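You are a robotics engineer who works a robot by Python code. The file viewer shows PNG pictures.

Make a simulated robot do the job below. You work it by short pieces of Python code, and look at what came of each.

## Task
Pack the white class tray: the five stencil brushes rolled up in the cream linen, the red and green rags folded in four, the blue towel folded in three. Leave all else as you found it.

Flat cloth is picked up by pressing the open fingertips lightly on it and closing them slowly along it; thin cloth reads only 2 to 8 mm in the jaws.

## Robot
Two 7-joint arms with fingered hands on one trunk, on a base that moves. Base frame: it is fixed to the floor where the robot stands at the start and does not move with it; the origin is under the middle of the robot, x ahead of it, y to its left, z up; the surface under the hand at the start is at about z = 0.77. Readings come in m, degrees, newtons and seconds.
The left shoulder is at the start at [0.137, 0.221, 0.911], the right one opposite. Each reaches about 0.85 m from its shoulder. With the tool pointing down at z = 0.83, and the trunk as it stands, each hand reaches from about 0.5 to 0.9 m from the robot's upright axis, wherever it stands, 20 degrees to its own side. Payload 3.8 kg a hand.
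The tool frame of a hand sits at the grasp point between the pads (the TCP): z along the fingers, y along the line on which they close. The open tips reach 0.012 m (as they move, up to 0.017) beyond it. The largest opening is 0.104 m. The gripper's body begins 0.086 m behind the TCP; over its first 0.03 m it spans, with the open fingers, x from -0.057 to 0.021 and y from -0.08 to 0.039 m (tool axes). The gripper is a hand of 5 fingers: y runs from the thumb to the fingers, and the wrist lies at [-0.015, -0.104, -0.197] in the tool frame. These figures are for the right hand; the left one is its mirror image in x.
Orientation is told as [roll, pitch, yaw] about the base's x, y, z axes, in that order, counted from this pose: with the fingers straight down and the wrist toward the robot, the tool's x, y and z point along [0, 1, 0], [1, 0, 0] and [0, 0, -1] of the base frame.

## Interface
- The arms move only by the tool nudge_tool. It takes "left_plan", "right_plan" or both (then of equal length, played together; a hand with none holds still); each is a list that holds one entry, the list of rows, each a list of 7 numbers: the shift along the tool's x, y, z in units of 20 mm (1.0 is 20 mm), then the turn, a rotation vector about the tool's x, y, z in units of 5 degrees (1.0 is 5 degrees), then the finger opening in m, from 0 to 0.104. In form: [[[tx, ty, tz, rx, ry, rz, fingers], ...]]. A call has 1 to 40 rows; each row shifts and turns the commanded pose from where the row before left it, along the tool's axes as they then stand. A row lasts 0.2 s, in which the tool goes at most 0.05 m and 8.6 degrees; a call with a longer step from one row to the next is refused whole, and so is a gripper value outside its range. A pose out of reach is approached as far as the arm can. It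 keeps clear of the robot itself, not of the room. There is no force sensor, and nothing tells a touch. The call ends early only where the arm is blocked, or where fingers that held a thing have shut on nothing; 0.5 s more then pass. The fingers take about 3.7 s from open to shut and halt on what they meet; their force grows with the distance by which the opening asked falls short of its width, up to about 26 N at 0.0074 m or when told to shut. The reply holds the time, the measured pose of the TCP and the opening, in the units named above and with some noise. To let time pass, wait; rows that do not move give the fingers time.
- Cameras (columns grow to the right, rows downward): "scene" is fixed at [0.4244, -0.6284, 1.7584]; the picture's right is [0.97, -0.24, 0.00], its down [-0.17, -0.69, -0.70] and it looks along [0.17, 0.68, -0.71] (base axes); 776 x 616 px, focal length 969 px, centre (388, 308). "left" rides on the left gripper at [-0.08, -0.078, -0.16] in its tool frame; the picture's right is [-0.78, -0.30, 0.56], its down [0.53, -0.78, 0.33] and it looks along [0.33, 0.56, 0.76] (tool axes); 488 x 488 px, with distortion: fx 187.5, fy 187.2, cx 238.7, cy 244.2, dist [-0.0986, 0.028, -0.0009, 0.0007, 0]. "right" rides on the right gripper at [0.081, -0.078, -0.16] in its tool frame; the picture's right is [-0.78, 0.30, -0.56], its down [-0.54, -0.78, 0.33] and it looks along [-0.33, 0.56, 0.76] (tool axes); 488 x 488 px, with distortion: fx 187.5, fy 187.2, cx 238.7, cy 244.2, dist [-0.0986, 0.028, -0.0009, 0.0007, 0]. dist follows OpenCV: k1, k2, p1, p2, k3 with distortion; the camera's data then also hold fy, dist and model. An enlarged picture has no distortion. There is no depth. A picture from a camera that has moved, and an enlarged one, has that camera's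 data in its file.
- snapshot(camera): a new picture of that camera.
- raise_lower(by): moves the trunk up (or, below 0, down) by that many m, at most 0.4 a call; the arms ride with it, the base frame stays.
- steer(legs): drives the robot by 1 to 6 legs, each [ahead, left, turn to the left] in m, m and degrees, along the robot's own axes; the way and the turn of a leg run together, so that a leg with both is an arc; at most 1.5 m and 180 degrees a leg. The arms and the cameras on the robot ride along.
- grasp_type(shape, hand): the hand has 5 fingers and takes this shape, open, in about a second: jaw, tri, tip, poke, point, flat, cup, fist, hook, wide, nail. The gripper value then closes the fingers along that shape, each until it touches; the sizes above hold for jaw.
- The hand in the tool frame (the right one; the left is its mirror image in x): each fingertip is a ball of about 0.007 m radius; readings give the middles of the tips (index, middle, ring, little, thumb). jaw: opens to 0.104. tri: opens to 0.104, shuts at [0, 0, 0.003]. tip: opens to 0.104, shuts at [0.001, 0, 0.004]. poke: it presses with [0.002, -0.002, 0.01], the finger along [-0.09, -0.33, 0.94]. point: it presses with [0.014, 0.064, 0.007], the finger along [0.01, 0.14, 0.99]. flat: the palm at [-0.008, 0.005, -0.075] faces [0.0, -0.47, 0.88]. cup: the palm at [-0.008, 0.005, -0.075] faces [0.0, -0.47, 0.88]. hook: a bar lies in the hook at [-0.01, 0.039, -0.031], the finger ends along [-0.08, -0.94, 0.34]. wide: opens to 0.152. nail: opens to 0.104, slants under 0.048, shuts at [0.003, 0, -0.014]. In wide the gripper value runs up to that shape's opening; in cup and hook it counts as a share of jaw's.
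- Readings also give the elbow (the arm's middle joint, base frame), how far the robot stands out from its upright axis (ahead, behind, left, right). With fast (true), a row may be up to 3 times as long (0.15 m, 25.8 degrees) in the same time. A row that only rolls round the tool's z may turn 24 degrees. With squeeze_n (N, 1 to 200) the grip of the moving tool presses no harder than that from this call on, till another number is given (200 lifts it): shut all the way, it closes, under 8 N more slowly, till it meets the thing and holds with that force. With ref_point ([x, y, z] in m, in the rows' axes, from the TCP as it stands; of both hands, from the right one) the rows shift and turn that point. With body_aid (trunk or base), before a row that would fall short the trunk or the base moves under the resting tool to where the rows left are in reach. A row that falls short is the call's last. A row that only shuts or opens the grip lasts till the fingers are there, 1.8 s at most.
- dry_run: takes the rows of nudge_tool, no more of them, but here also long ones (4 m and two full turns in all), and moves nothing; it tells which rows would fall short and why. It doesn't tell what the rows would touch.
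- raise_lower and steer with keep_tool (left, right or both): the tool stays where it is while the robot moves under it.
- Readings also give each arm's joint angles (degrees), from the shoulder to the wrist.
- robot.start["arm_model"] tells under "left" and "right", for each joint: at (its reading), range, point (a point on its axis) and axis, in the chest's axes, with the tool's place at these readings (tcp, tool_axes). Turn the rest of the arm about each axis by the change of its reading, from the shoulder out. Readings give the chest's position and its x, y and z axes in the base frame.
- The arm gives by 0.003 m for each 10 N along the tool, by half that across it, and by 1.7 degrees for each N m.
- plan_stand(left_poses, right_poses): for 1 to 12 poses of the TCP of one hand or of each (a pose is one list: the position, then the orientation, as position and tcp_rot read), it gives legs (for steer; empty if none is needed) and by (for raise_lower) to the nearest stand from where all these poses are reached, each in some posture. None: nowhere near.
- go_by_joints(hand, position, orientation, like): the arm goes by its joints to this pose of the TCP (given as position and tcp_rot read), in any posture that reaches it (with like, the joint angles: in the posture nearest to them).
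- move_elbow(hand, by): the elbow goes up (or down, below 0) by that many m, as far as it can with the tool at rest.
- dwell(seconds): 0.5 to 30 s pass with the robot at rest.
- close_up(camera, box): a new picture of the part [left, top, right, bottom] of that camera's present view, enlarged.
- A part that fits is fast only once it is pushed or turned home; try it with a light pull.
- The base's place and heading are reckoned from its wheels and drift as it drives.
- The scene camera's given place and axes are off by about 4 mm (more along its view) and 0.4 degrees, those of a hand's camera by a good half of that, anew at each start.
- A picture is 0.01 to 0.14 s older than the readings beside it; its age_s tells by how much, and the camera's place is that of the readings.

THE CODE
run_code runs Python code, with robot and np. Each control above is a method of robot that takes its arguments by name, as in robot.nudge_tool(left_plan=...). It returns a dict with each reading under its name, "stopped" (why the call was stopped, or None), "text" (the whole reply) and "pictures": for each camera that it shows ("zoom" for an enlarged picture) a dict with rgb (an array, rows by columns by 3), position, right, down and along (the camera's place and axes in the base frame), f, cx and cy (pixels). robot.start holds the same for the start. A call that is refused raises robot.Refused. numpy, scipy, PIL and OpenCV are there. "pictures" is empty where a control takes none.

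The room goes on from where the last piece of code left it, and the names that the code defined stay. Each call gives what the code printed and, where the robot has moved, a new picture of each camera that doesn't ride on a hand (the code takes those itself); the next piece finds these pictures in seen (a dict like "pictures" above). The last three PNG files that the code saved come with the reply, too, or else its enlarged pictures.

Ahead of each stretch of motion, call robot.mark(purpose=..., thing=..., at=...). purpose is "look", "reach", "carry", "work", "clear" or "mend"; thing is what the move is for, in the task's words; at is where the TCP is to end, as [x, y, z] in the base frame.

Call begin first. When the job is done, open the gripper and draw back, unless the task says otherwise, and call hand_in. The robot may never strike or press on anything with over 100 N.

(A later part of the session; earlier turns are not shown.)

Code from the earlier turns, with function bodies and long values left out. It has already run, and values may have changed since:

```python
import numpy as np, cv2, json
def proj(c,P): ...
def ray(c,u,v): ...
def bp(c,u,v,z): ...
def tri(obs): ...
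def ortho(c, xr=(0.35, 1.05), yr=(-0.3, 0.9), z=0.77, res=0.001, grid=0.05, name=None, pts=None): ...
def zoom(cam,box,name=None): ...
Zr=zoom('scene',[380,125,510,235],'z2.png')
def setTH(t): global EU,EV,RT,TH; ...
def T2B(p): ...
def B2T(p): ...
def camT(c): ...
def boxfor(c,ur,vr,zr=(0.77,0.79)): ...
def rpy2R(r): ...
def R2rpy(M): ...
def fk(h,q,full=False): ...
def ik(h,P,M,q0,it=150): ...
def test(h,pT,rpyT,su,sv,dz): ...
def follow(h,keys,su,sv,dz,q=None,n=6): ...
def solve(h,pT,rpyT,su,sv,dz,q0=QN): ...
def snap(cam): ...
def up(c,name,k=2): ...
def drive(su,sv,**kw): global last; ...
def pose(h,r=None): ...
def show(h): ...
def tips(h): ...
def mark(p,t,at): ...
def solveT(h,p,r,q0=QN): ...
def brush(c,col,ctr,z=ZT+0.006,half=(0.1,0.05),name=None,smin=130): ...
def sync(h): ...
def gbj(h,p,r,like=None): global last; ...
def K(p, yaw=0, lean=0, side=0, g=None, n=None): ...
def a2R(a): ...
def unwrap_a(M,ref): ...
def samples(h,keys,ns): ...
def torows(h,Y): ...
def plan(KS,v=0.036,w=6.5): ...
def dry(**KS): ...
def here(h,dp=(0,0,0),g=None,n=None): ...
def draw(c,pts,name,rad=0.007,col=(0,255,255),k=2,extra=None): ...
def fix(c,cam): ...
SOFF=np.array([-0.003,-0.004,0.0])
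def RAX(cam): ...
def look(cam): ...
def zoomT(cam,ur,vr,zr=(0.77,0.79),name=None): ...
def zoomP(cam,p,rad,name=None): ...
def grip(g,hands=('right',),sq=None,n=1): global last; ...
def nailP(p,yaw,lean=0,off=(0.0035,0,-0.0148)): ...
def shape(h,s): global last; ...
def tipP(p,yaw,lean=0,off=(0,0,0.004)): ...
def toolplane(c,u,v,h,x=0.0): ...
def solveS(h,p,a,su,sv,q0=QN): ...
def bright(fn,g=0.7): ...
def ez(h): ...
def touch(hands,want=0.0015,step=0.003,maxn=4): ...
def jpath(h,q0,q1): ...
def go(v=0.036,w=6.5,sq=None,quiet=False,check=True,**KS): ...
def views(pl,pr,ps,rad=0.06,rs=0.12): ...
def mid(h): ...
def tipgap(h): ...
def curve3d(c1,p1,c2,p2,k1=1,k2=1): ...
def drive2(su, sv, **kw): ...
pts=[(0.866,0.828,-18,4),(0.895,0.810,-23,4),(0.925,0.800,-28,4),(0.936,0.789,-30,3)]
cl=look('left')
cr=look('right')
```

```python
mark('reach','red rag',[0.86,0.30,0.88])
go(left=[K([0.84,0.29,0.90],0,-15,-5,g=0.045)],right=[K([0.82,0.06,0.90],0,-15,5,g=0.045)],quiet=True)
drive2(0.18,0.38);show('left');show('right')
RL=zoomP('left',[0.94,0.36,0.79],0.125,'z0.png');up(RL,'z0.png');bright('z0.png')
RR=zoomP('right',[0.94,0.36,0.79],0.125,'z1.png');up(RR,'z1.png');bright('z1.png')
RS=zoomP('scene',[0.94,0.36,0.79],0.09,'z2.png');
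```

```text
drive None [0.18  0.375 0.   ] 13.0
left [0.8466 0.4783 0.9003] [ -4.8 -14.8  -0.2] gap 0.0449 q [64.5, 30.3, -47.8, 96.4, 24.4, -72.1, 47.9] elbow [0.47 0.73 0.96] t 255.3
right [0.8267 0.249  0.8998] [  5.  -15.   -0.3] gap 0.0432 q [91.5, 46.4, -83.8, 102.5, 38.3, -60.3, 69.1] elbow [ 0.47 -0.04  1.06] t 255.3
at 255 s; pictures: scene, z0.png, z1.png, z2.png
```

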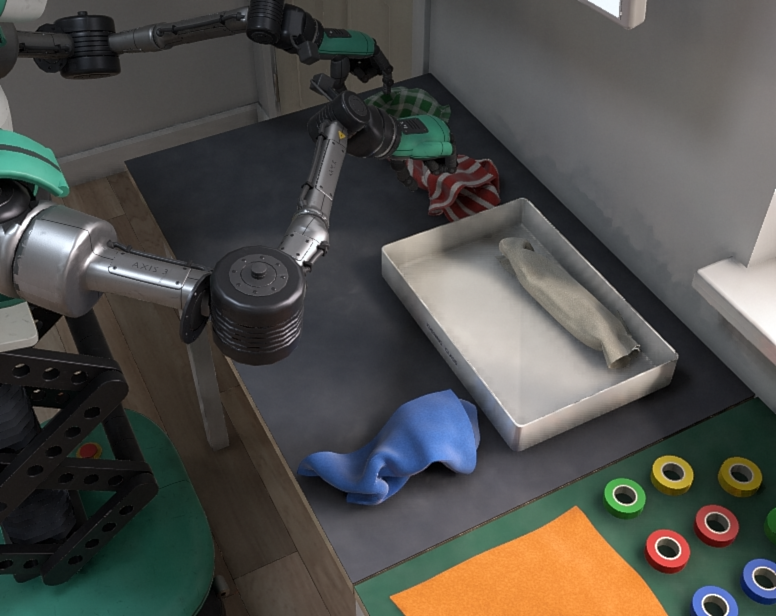

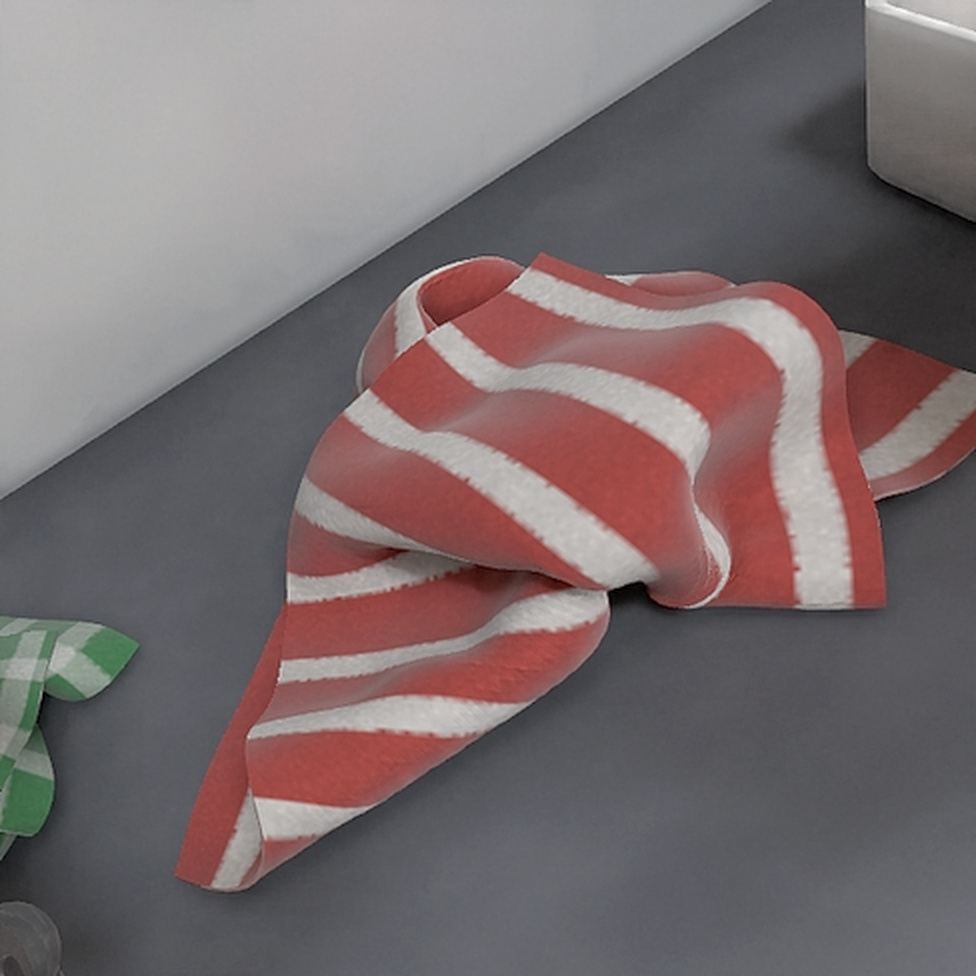

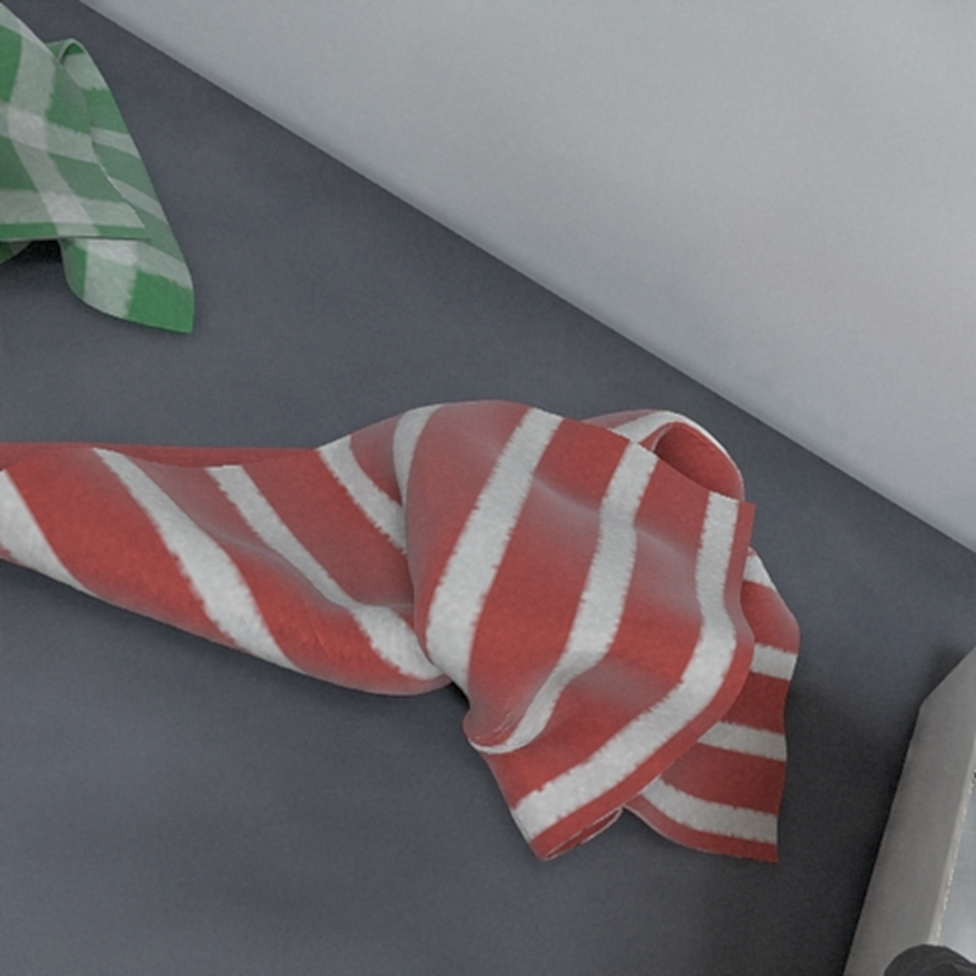

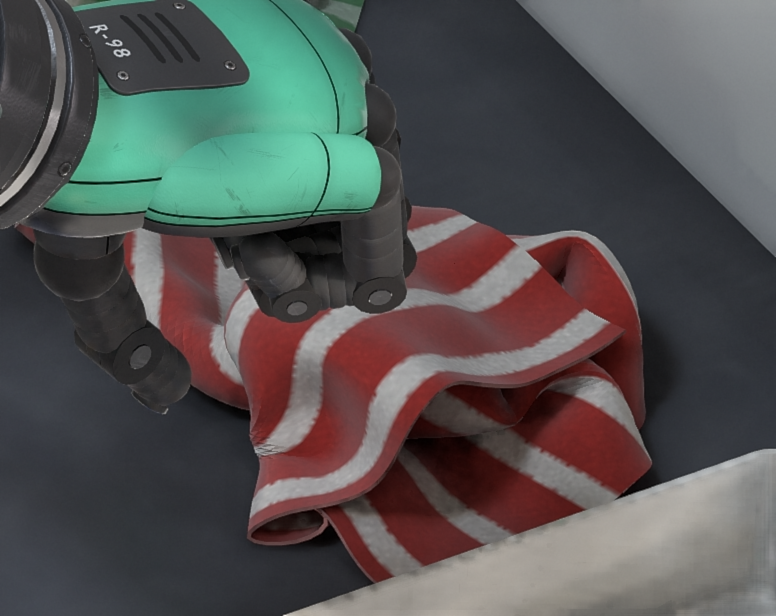

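```python
def T3(*obs): 
    P,r=tri([(c,u/k,v/k) for c,u,v,k in obs]);return P.round(4),r
print('b LR',T3((RL,541,253,2),(RR,755,503,2)),'b RS',T3((RR,755,503,2),(RS,624,331,1)),'b LS',T3((RL,541,253,2),(RS,624,331,1)))
print('s1 edge',T3((RL,517,280,2),(RR,724,493,2)),'s2',T3((RL,438,331,2),(RR,644,447,2)),'s3',T3((RL,355,400,2),(RR,545,411,2)),'s6',T3((RL,280,672,2),(RR,225,466,2)),'s7',T3((RL,250,732,2),(RR,103,450,2)))
print('fold',T3((RL,886,606,2),(RR,543,860,2)),'green corner',T3((RL,140,645,2),(RR,192,332,2)))
print('d',bp(RR,778/2,861/2,0.771).round(4))
Zr_=camT(Zr);Zr_['position']=Zr_['position']+SOFF
print('a',T3((RL,176,877,2),(Zr_,62,187,1)),T3((RL,176,877,2),(Zr_,78,160,1)),bp(RL,88,438.5,0.777))
curve3d(RR,[(745,570),(752,650),(725,715),(680,765),(620,810)],RS,[(624,331),(580,356),(550,378),(510,386),(460,384),(425,400),(400,450),(360,495),(310,510),(270,522),(250,538)],2,1)
ortho(RL,(0.84,1.04),(0.24,0.52),z=0.785,res=0.0003,grid=0.01,name='o1.png');bright('o1.png')
za=zoomP('left',[0.89,0.465,0.78],0.04,'z0.png');up(za,'z0.png');bright('z0.png')
za2=zoomP('right',[0.89,0.465,0.78],0.05,'z1.png');up(za2,'z1.png');bright('z1.png')
```

```text
b LR (array([0.9868, 0.3035, 0.8013]), array([0.0068, 0.0068])) b RS (array([0.9815, 0.3044, 0.8018]), array([0.0038, 0.0038])) b LS (array([0.9852, 0.3046, 0.8077]), array([0.003, 0.003]))
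s1 edge (array([0.9833, 0.3131, 0.8008]), array([0.0065, 0.0065])) s2 (array([0.9764, 0.3396, 0.8061]), array([0.0063, 0.0063])) s3 (array([0.9736, 0.3681, 0.8016]), array([0.0068, 0.0068])) s6 (array([0.9318, 0.428 , 0.7612]), array([0.0054, 0.0054])) s7 (array([0.9063, 0.4423, 0.7771]), array([0.0054, 0.0054]))
fold (array([0.863 , 0.3048, 0.7699]), array([0.005, 0.005])) green corner (array([0.9756, 0.4658, 0.7537]), array([0.0058, 0.0058]))
d [0.8864 0.2497 0.771 ]
a (array([0.8835, 0.4806, 0.7641]), array([0.0056, 0.0056])) (array([0.8844, 0.4792, 0.7713]), array([0.0011, 0.0011])) [0.88237881 0.47786762 0.777     ]
(np.float64(745.0), np.float64(570.0)) [0.9451 0.2973 0.805 ] 0.0 at 2.7
(np.float64(752.0), np.float64(650.0)) [0.9067 0.2877 0.8193] 0.0 at 5.0
(np.float64(725.0), np.float64(715.0)) [0.8955 0.2849 0.805 ] 0.0 at 6.2
(np.float64(680.0), np.float64(765.0)) [0.8841 0.2882 0.793 ] 0.0 at 7.2
(np.float64(620.0), np.float64(810.0)) [0.8688 0.2958 0.7865] 0.0 at 8.6
at 255 s; pictures: o1.png, z0.png, z1.png
```

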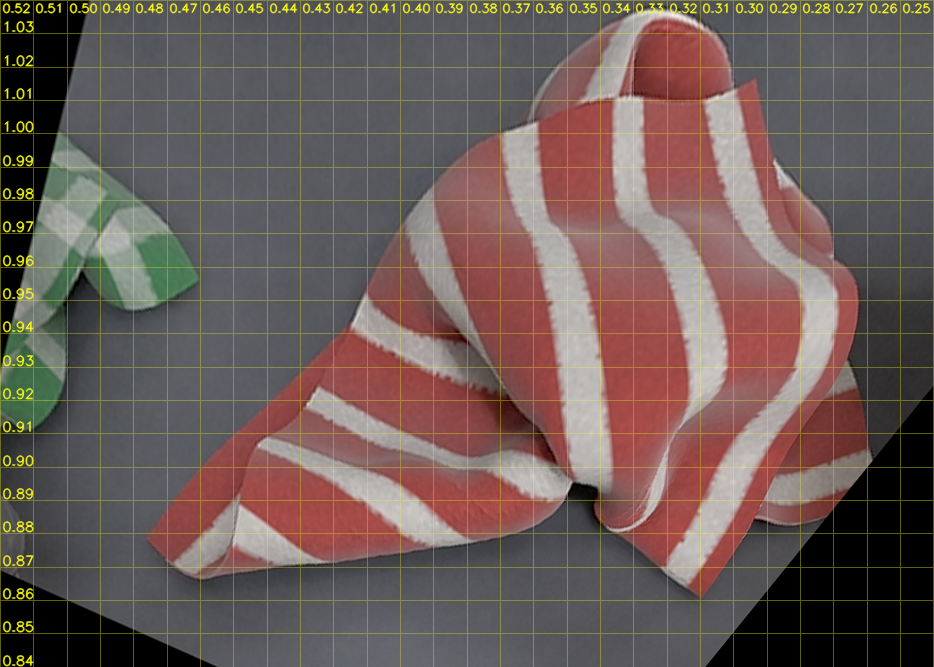

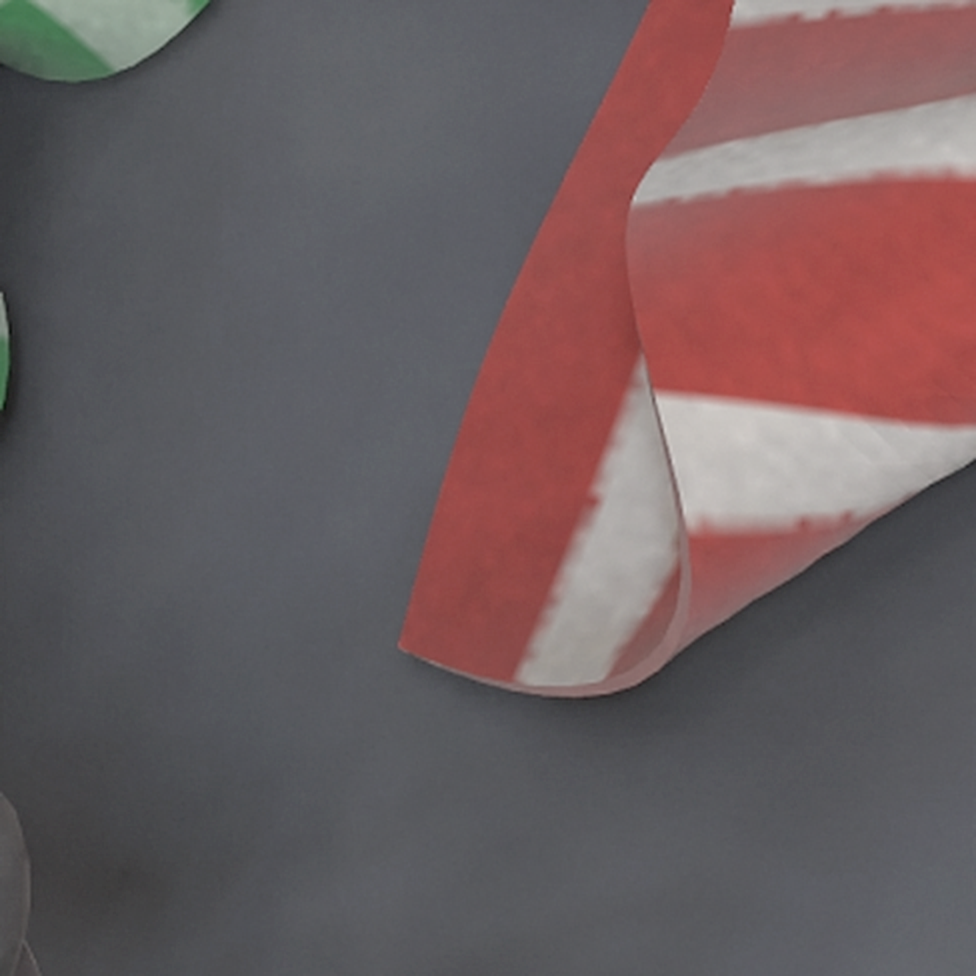

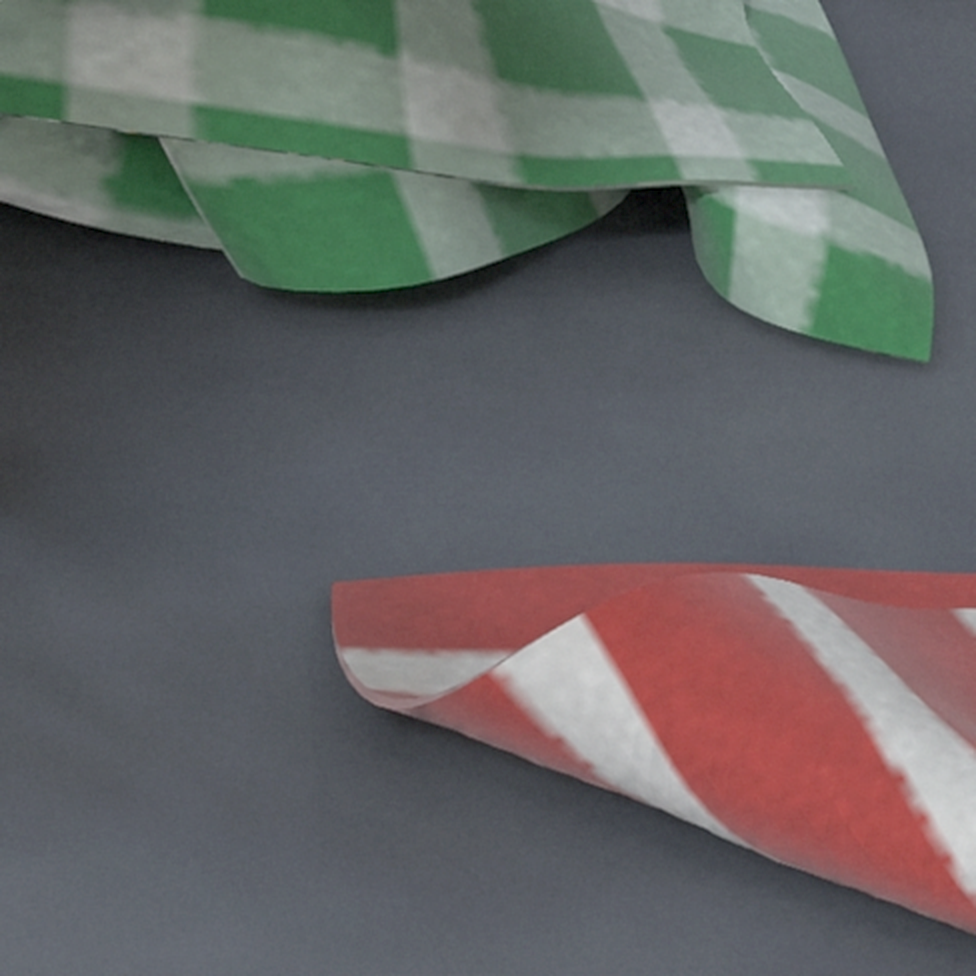

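```python
mark('reach','red rag',[0.885,0.452,0.785])
go(left=[K([0.87,0.46,0.86],12,-5,-5,g=0.04),K([0.88,0.45,0.82],20,1,-5,g=0.038,n=3)])
za=zoomP('left',[0.89,0.45,0.78],0.055,'z0.png');up(za,'z0.png');bright('z0.png')
ortho(za,(0.84,0.95),(0.40,0.50),z=0.778,res=0.00015,grid=0.01,name='o1.png',pts=tips('left')[[0,4]]);bright('o1.png')
print(za['position'])
```

```text
left [0.8808 0.4513 0.8202] [-5.   1.  19.9] gap 0.0405 q [70.3, 10.9, -49.7, 65.2, 19.3, -79.6, 59.1] elbow [0.51 0.63 0.96] t 257.7
   err mm [0.8 1.3 0.2] rows 6
[0.83209507 0.36172486 0.98613085]
at 258 s; pictures: scene, z0.png, o1.png
```

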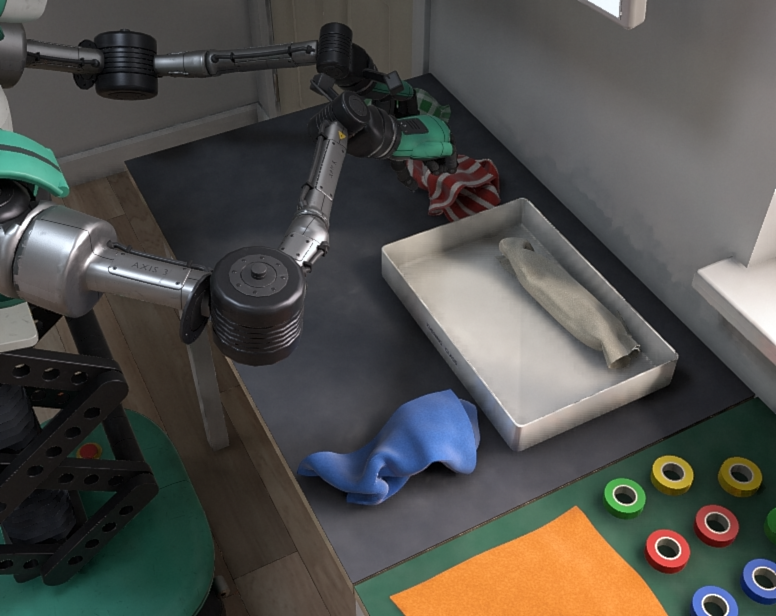

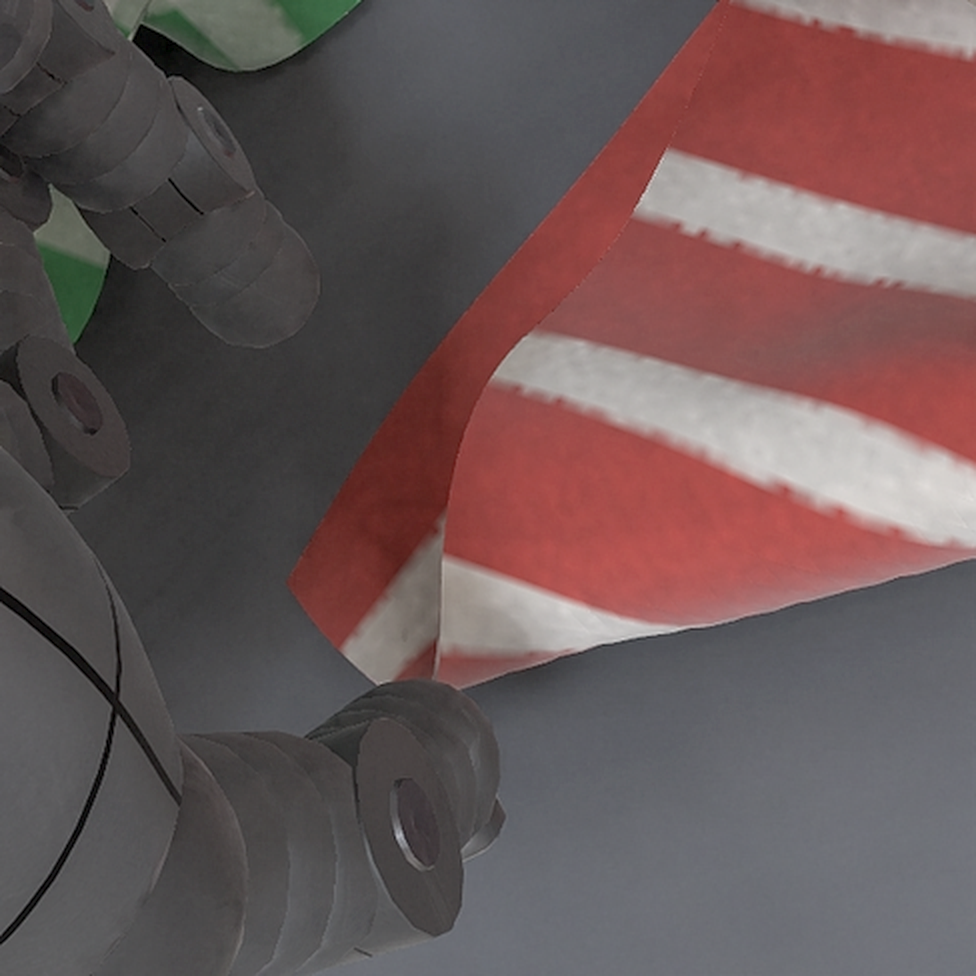

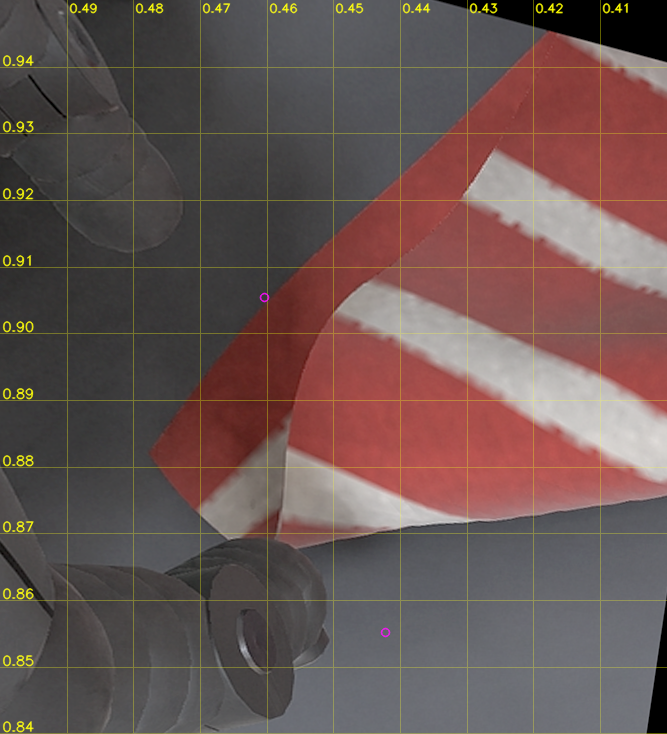

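```python
def dyv(yw): return np.array([np.cos(np.radians(yw)),np.sin(np.radians(yw)),0])
C=np.array([0.878,0.4445,0.7855])
go(left=[K(C+[0,0,0.008],22,1,-5,n=2),K(C,22,1,-5,n=2)])
touch(('left',),want=0.002)
go(sq=15,left=[here('left',0.009*dyv(22),g=0.0,n=10)])
print(tipgap('left'))
za=zoomP('left',mid('left'),0.05,'z0.png');up(za,'z0.png');bright('z0.png')
zoomP('right',mid('left'),0.06,'z1.png');bright('z1.png')
```

```text
left [0.8783 0.4449 0.7871] [-5.1  0.8 22. ] gap 0.0371 q [67.9, 9.3, -50.7, 62.7, 16.2, -76.9, 62.7] elbow [0.5  0.62 0.95] t 259.5
   err mm [0.3 0.4 1.6] rows 4
left touch z [0.8783 0.4449 0.7871] e 1.6
left [0.8865 0.4484 0.7855] [-5.1  1.1 21.9] gap 0.0105 q [68.9, 8.4, -50.4, 59.5, 16.6, -75.4, 61.5] elbow [0.5  0.62 0.96] t 261.9
   err mm [0.2 0.6 0. ] rows 10
0.0127
at 263 s; pictures: scene, z0.png, z1.png
```

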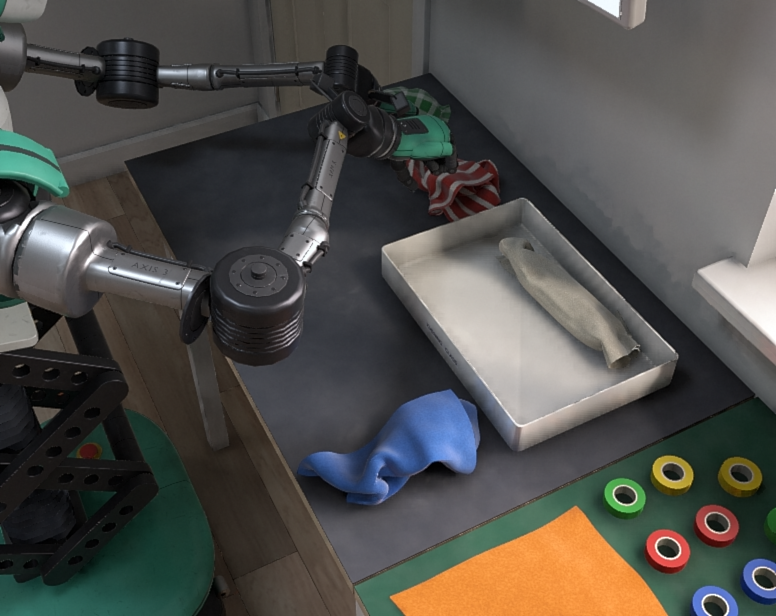

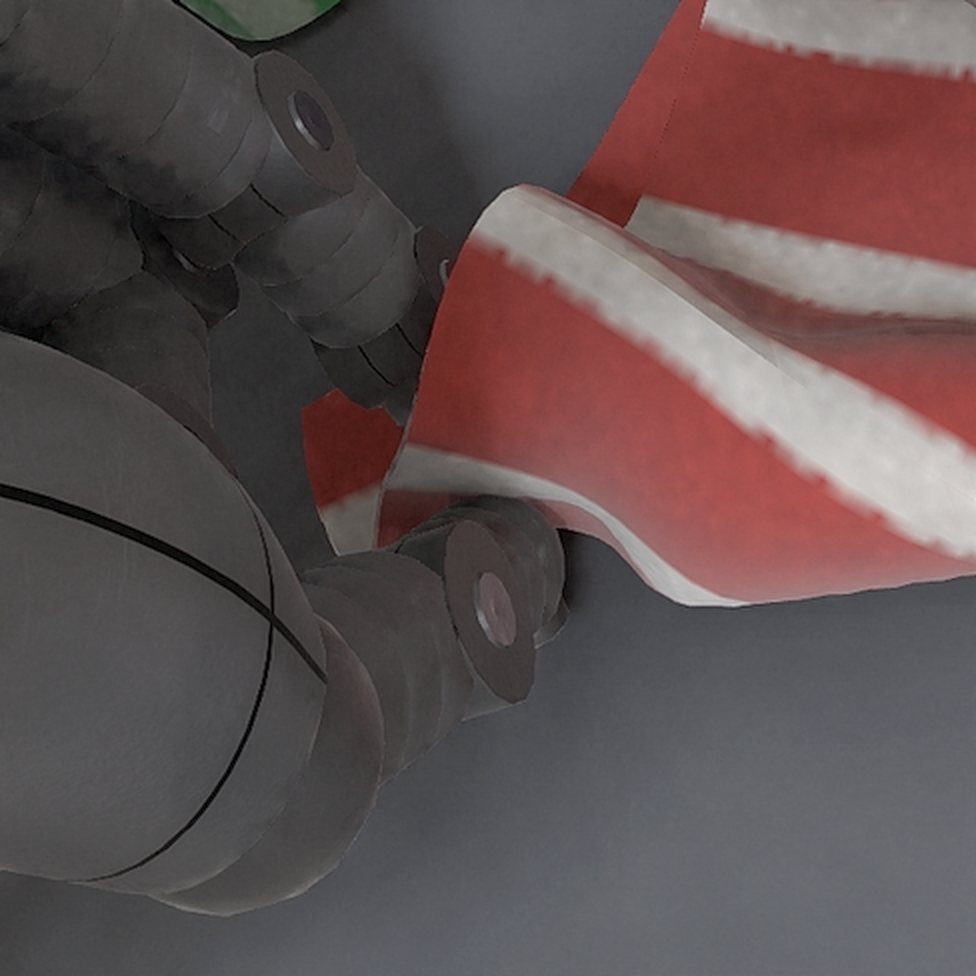

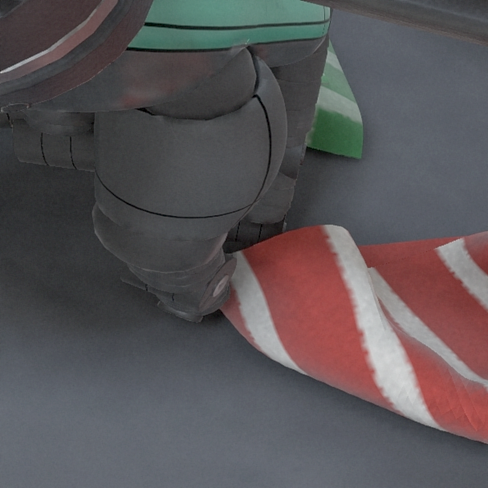

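```python
mark('carry','red rag',[0.74,0.48,1.04])
go(left=[K([0.883,0.448,0.815],20,0,-5,n=3),K([0.83,0.45,0.95],10,-8,-6,n=6),K([0.75,0.48,1.04],0,-15,-8,n=6)],right=[K([0.815,0.24,0.90],3,-14,6,n=3),K([0.75,0.24,0.89],14,-10,12,n=6),K([0.71,0.28,0.87],22,-8,18,n=6)])
print(tipgap('left'))
HL=zoomP('left',[0.75,0.48,0.90],0.16,'z0.png');up(HL,'z0.png');bright('z0.png')
HR=zoomP('right',[0.75,0.48,0.88],0.16,'z1.png');up(HR,'z1.png');bright('z1.png')
HS=zoomP('scene',[0.75,0.48,0.90],0.17,'z2.png')
```

```text
left [0.7497 0.4812 1.0393] [ -8.1 -14.7   0. ] gap 0.0037 q [69.7, 32.7, -35.6, 117.4, 35.1, -96.3, 49.7] elbow [0.48 0.74 0.98] t 266.8
   err mm [-0.3  1.2 -0.7] rows 15
right [0.71   0.2802 0.87  ] [17.7 -8.1 22. ] gap 0.0432 q [87.4, 61.7, -84.7, 116.7, 65.1, -40.5, 45.3] elbow [ 0.4  -0.09  1.06] t 266.8
   err mm [-0.   0.2 -0. ] rows 15
0.0123
at 270 s; pictures: scene, z0.png, z1.png, z2.png
```

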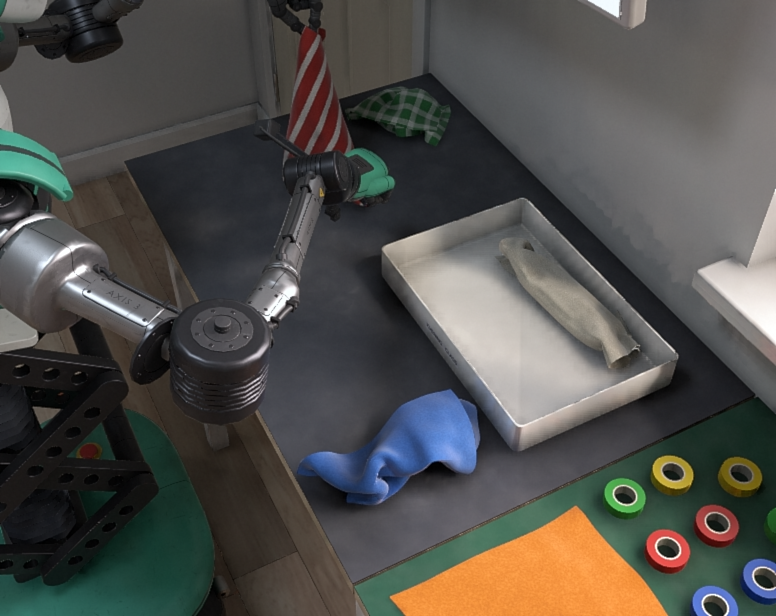

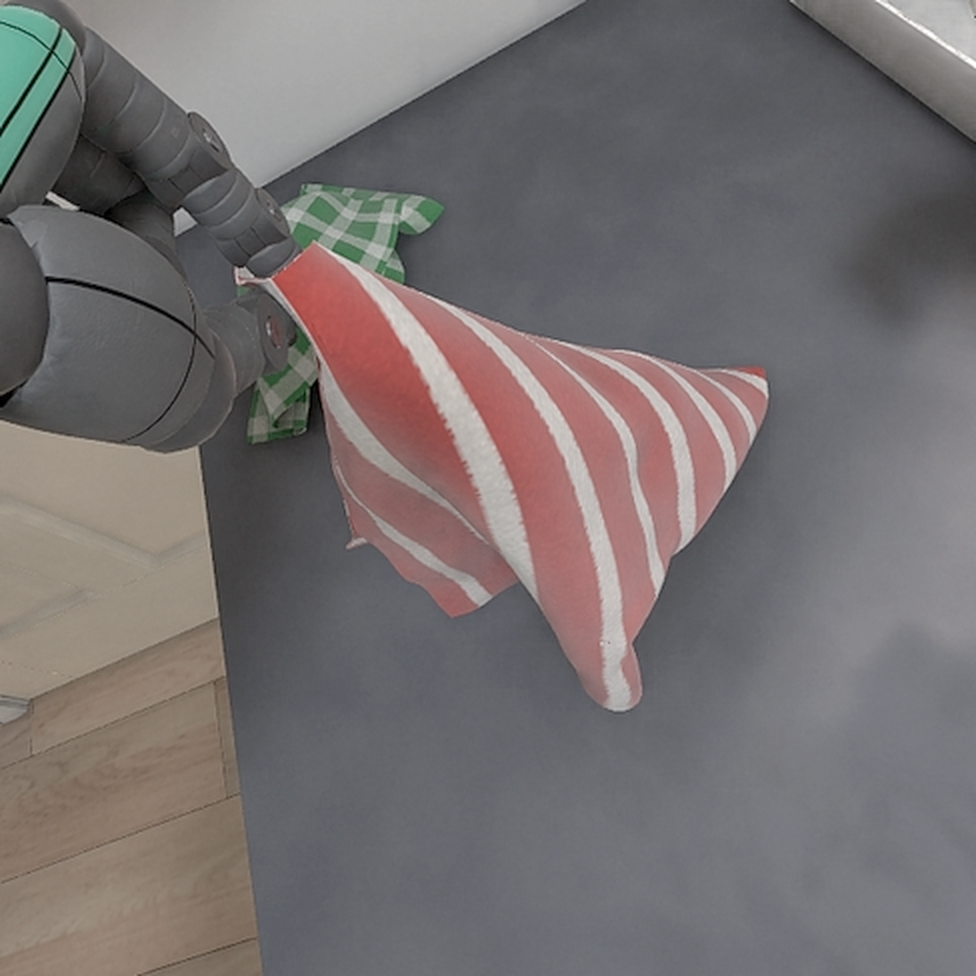

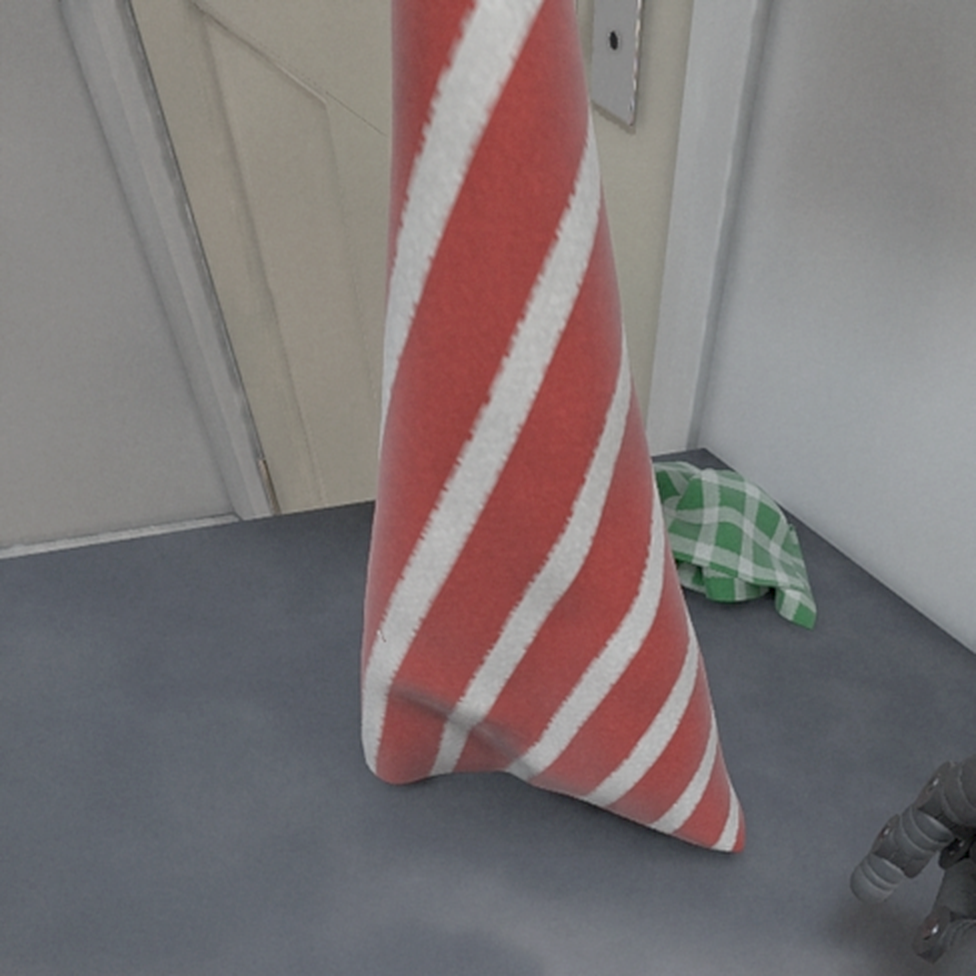

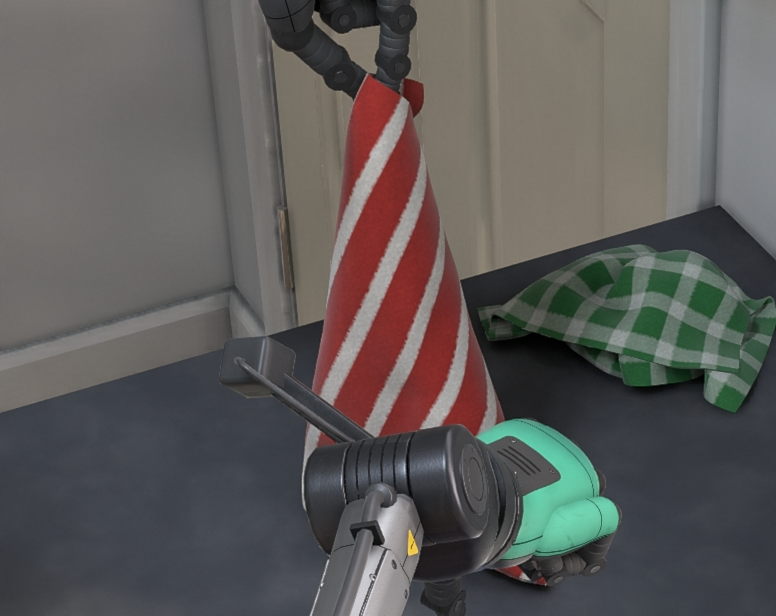

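```python
print(T3((HL,766,374,2),(HR,743,850,2)),T3((HR,743,850,2),(HS,548,587,1)),T3((HL,766,374,2),(HS,548,587,1)))
print('near bottom',T3((HL,620,710,2),(HR,380,780,2)))
P=T3((HL,766,374,2),(HR,743,850,2))[0]
zl=zoomP('left',P+[0,0.02,0.01],0.06,'z0.png');up(zl,'z0.png');bright('z0.png')
zr=zoomP('right',P+[0,0.02,0.01],0.06,'z1.png');up(zr,'z1.png');bright('z1.png')
zoomP('left',[0.76,0.54,0.80],0.07,'z2.png');bright('z2.png')
```

```text
(array([0.7909, 0.3624, 0.7609]), array([0.0041, 0.0041])) (array([0.7837, 0.3612, 0.7722]), array([0.004, 0.004])) (array([0.7883, 0.3624, 0.7743]), array([0.0012, 0.0012]))
near bottom (array([0.691 , 0.4887, 0.7604]), array([0.0024, 0.0024]))
at 270 s; pictures: z0.png, z1.png, z2.png
```

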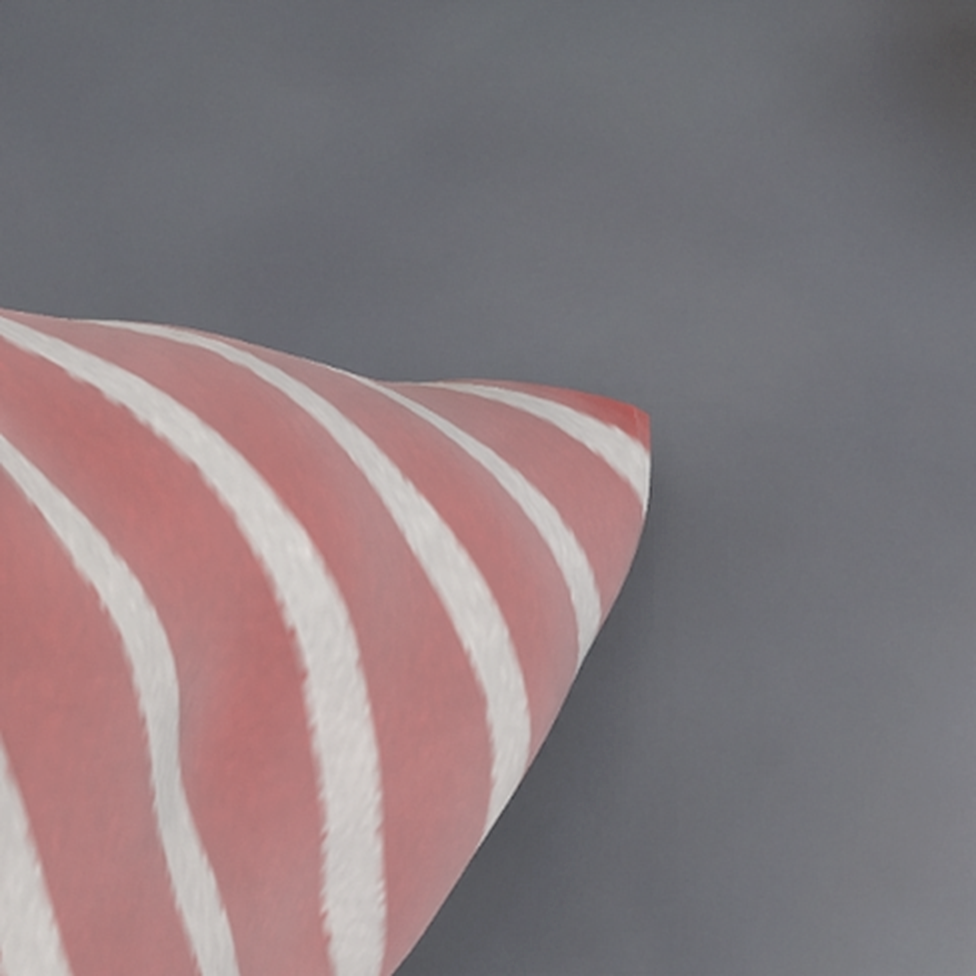

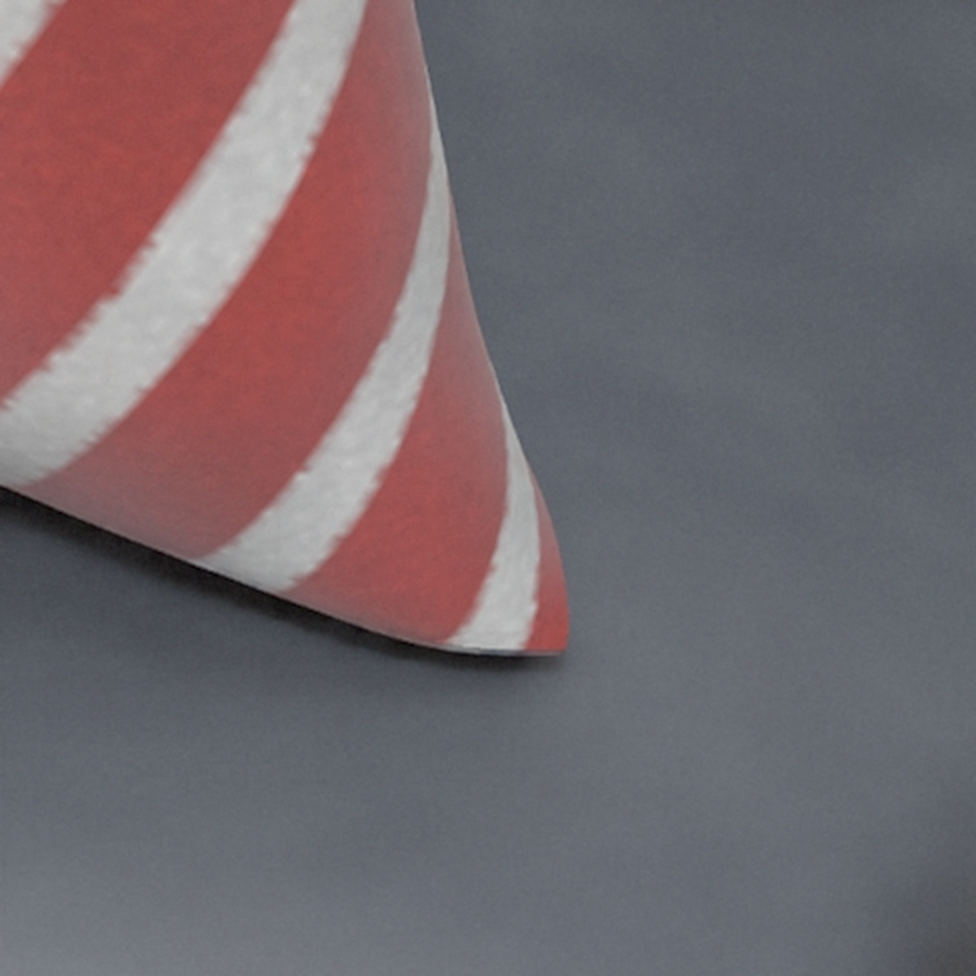

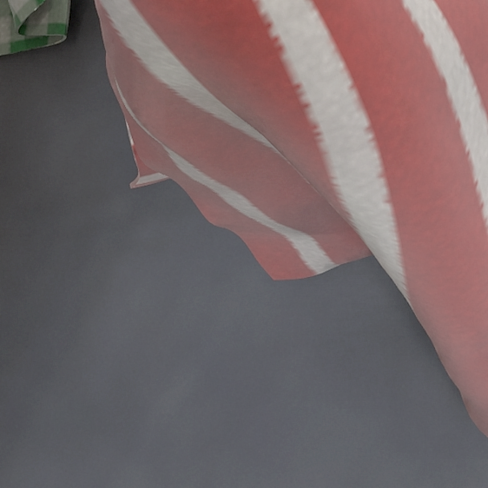

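```python
go(left=[K([0.735,0.485,1.10],-25,-25,-5),K([0.72,0.49,1.11],-80,-35,0)])
print(tipgap('left'))
HL=zoomP('left',[0.72,0.48,0.95],0.16,'z0.png');up(HL,'z0.png');bright('z0.png')
HR=zoomP('right',[0.72,0.48,0.89],0.17,'z1.png');up(HR,'z1.png');bright('z1.png')
HS=zoomP('scene',[0.72,0.48,0.93],0.17,'z2.png')
```

```text
left [0.7197 0.491  1.1092] [  0.2 -35.1 -80.4] gap 0.0037 q [67.3, 31.8, -13.7, 91.5, 103.3, -85.6, -36.0] elbow [0.47 0.75 0.98] t 272.7
   err mm [-0.3  1.  -0.8] rows 14
0.0118
at 274 s; pictures: scene, z0.png, z1.png, z2.png
```

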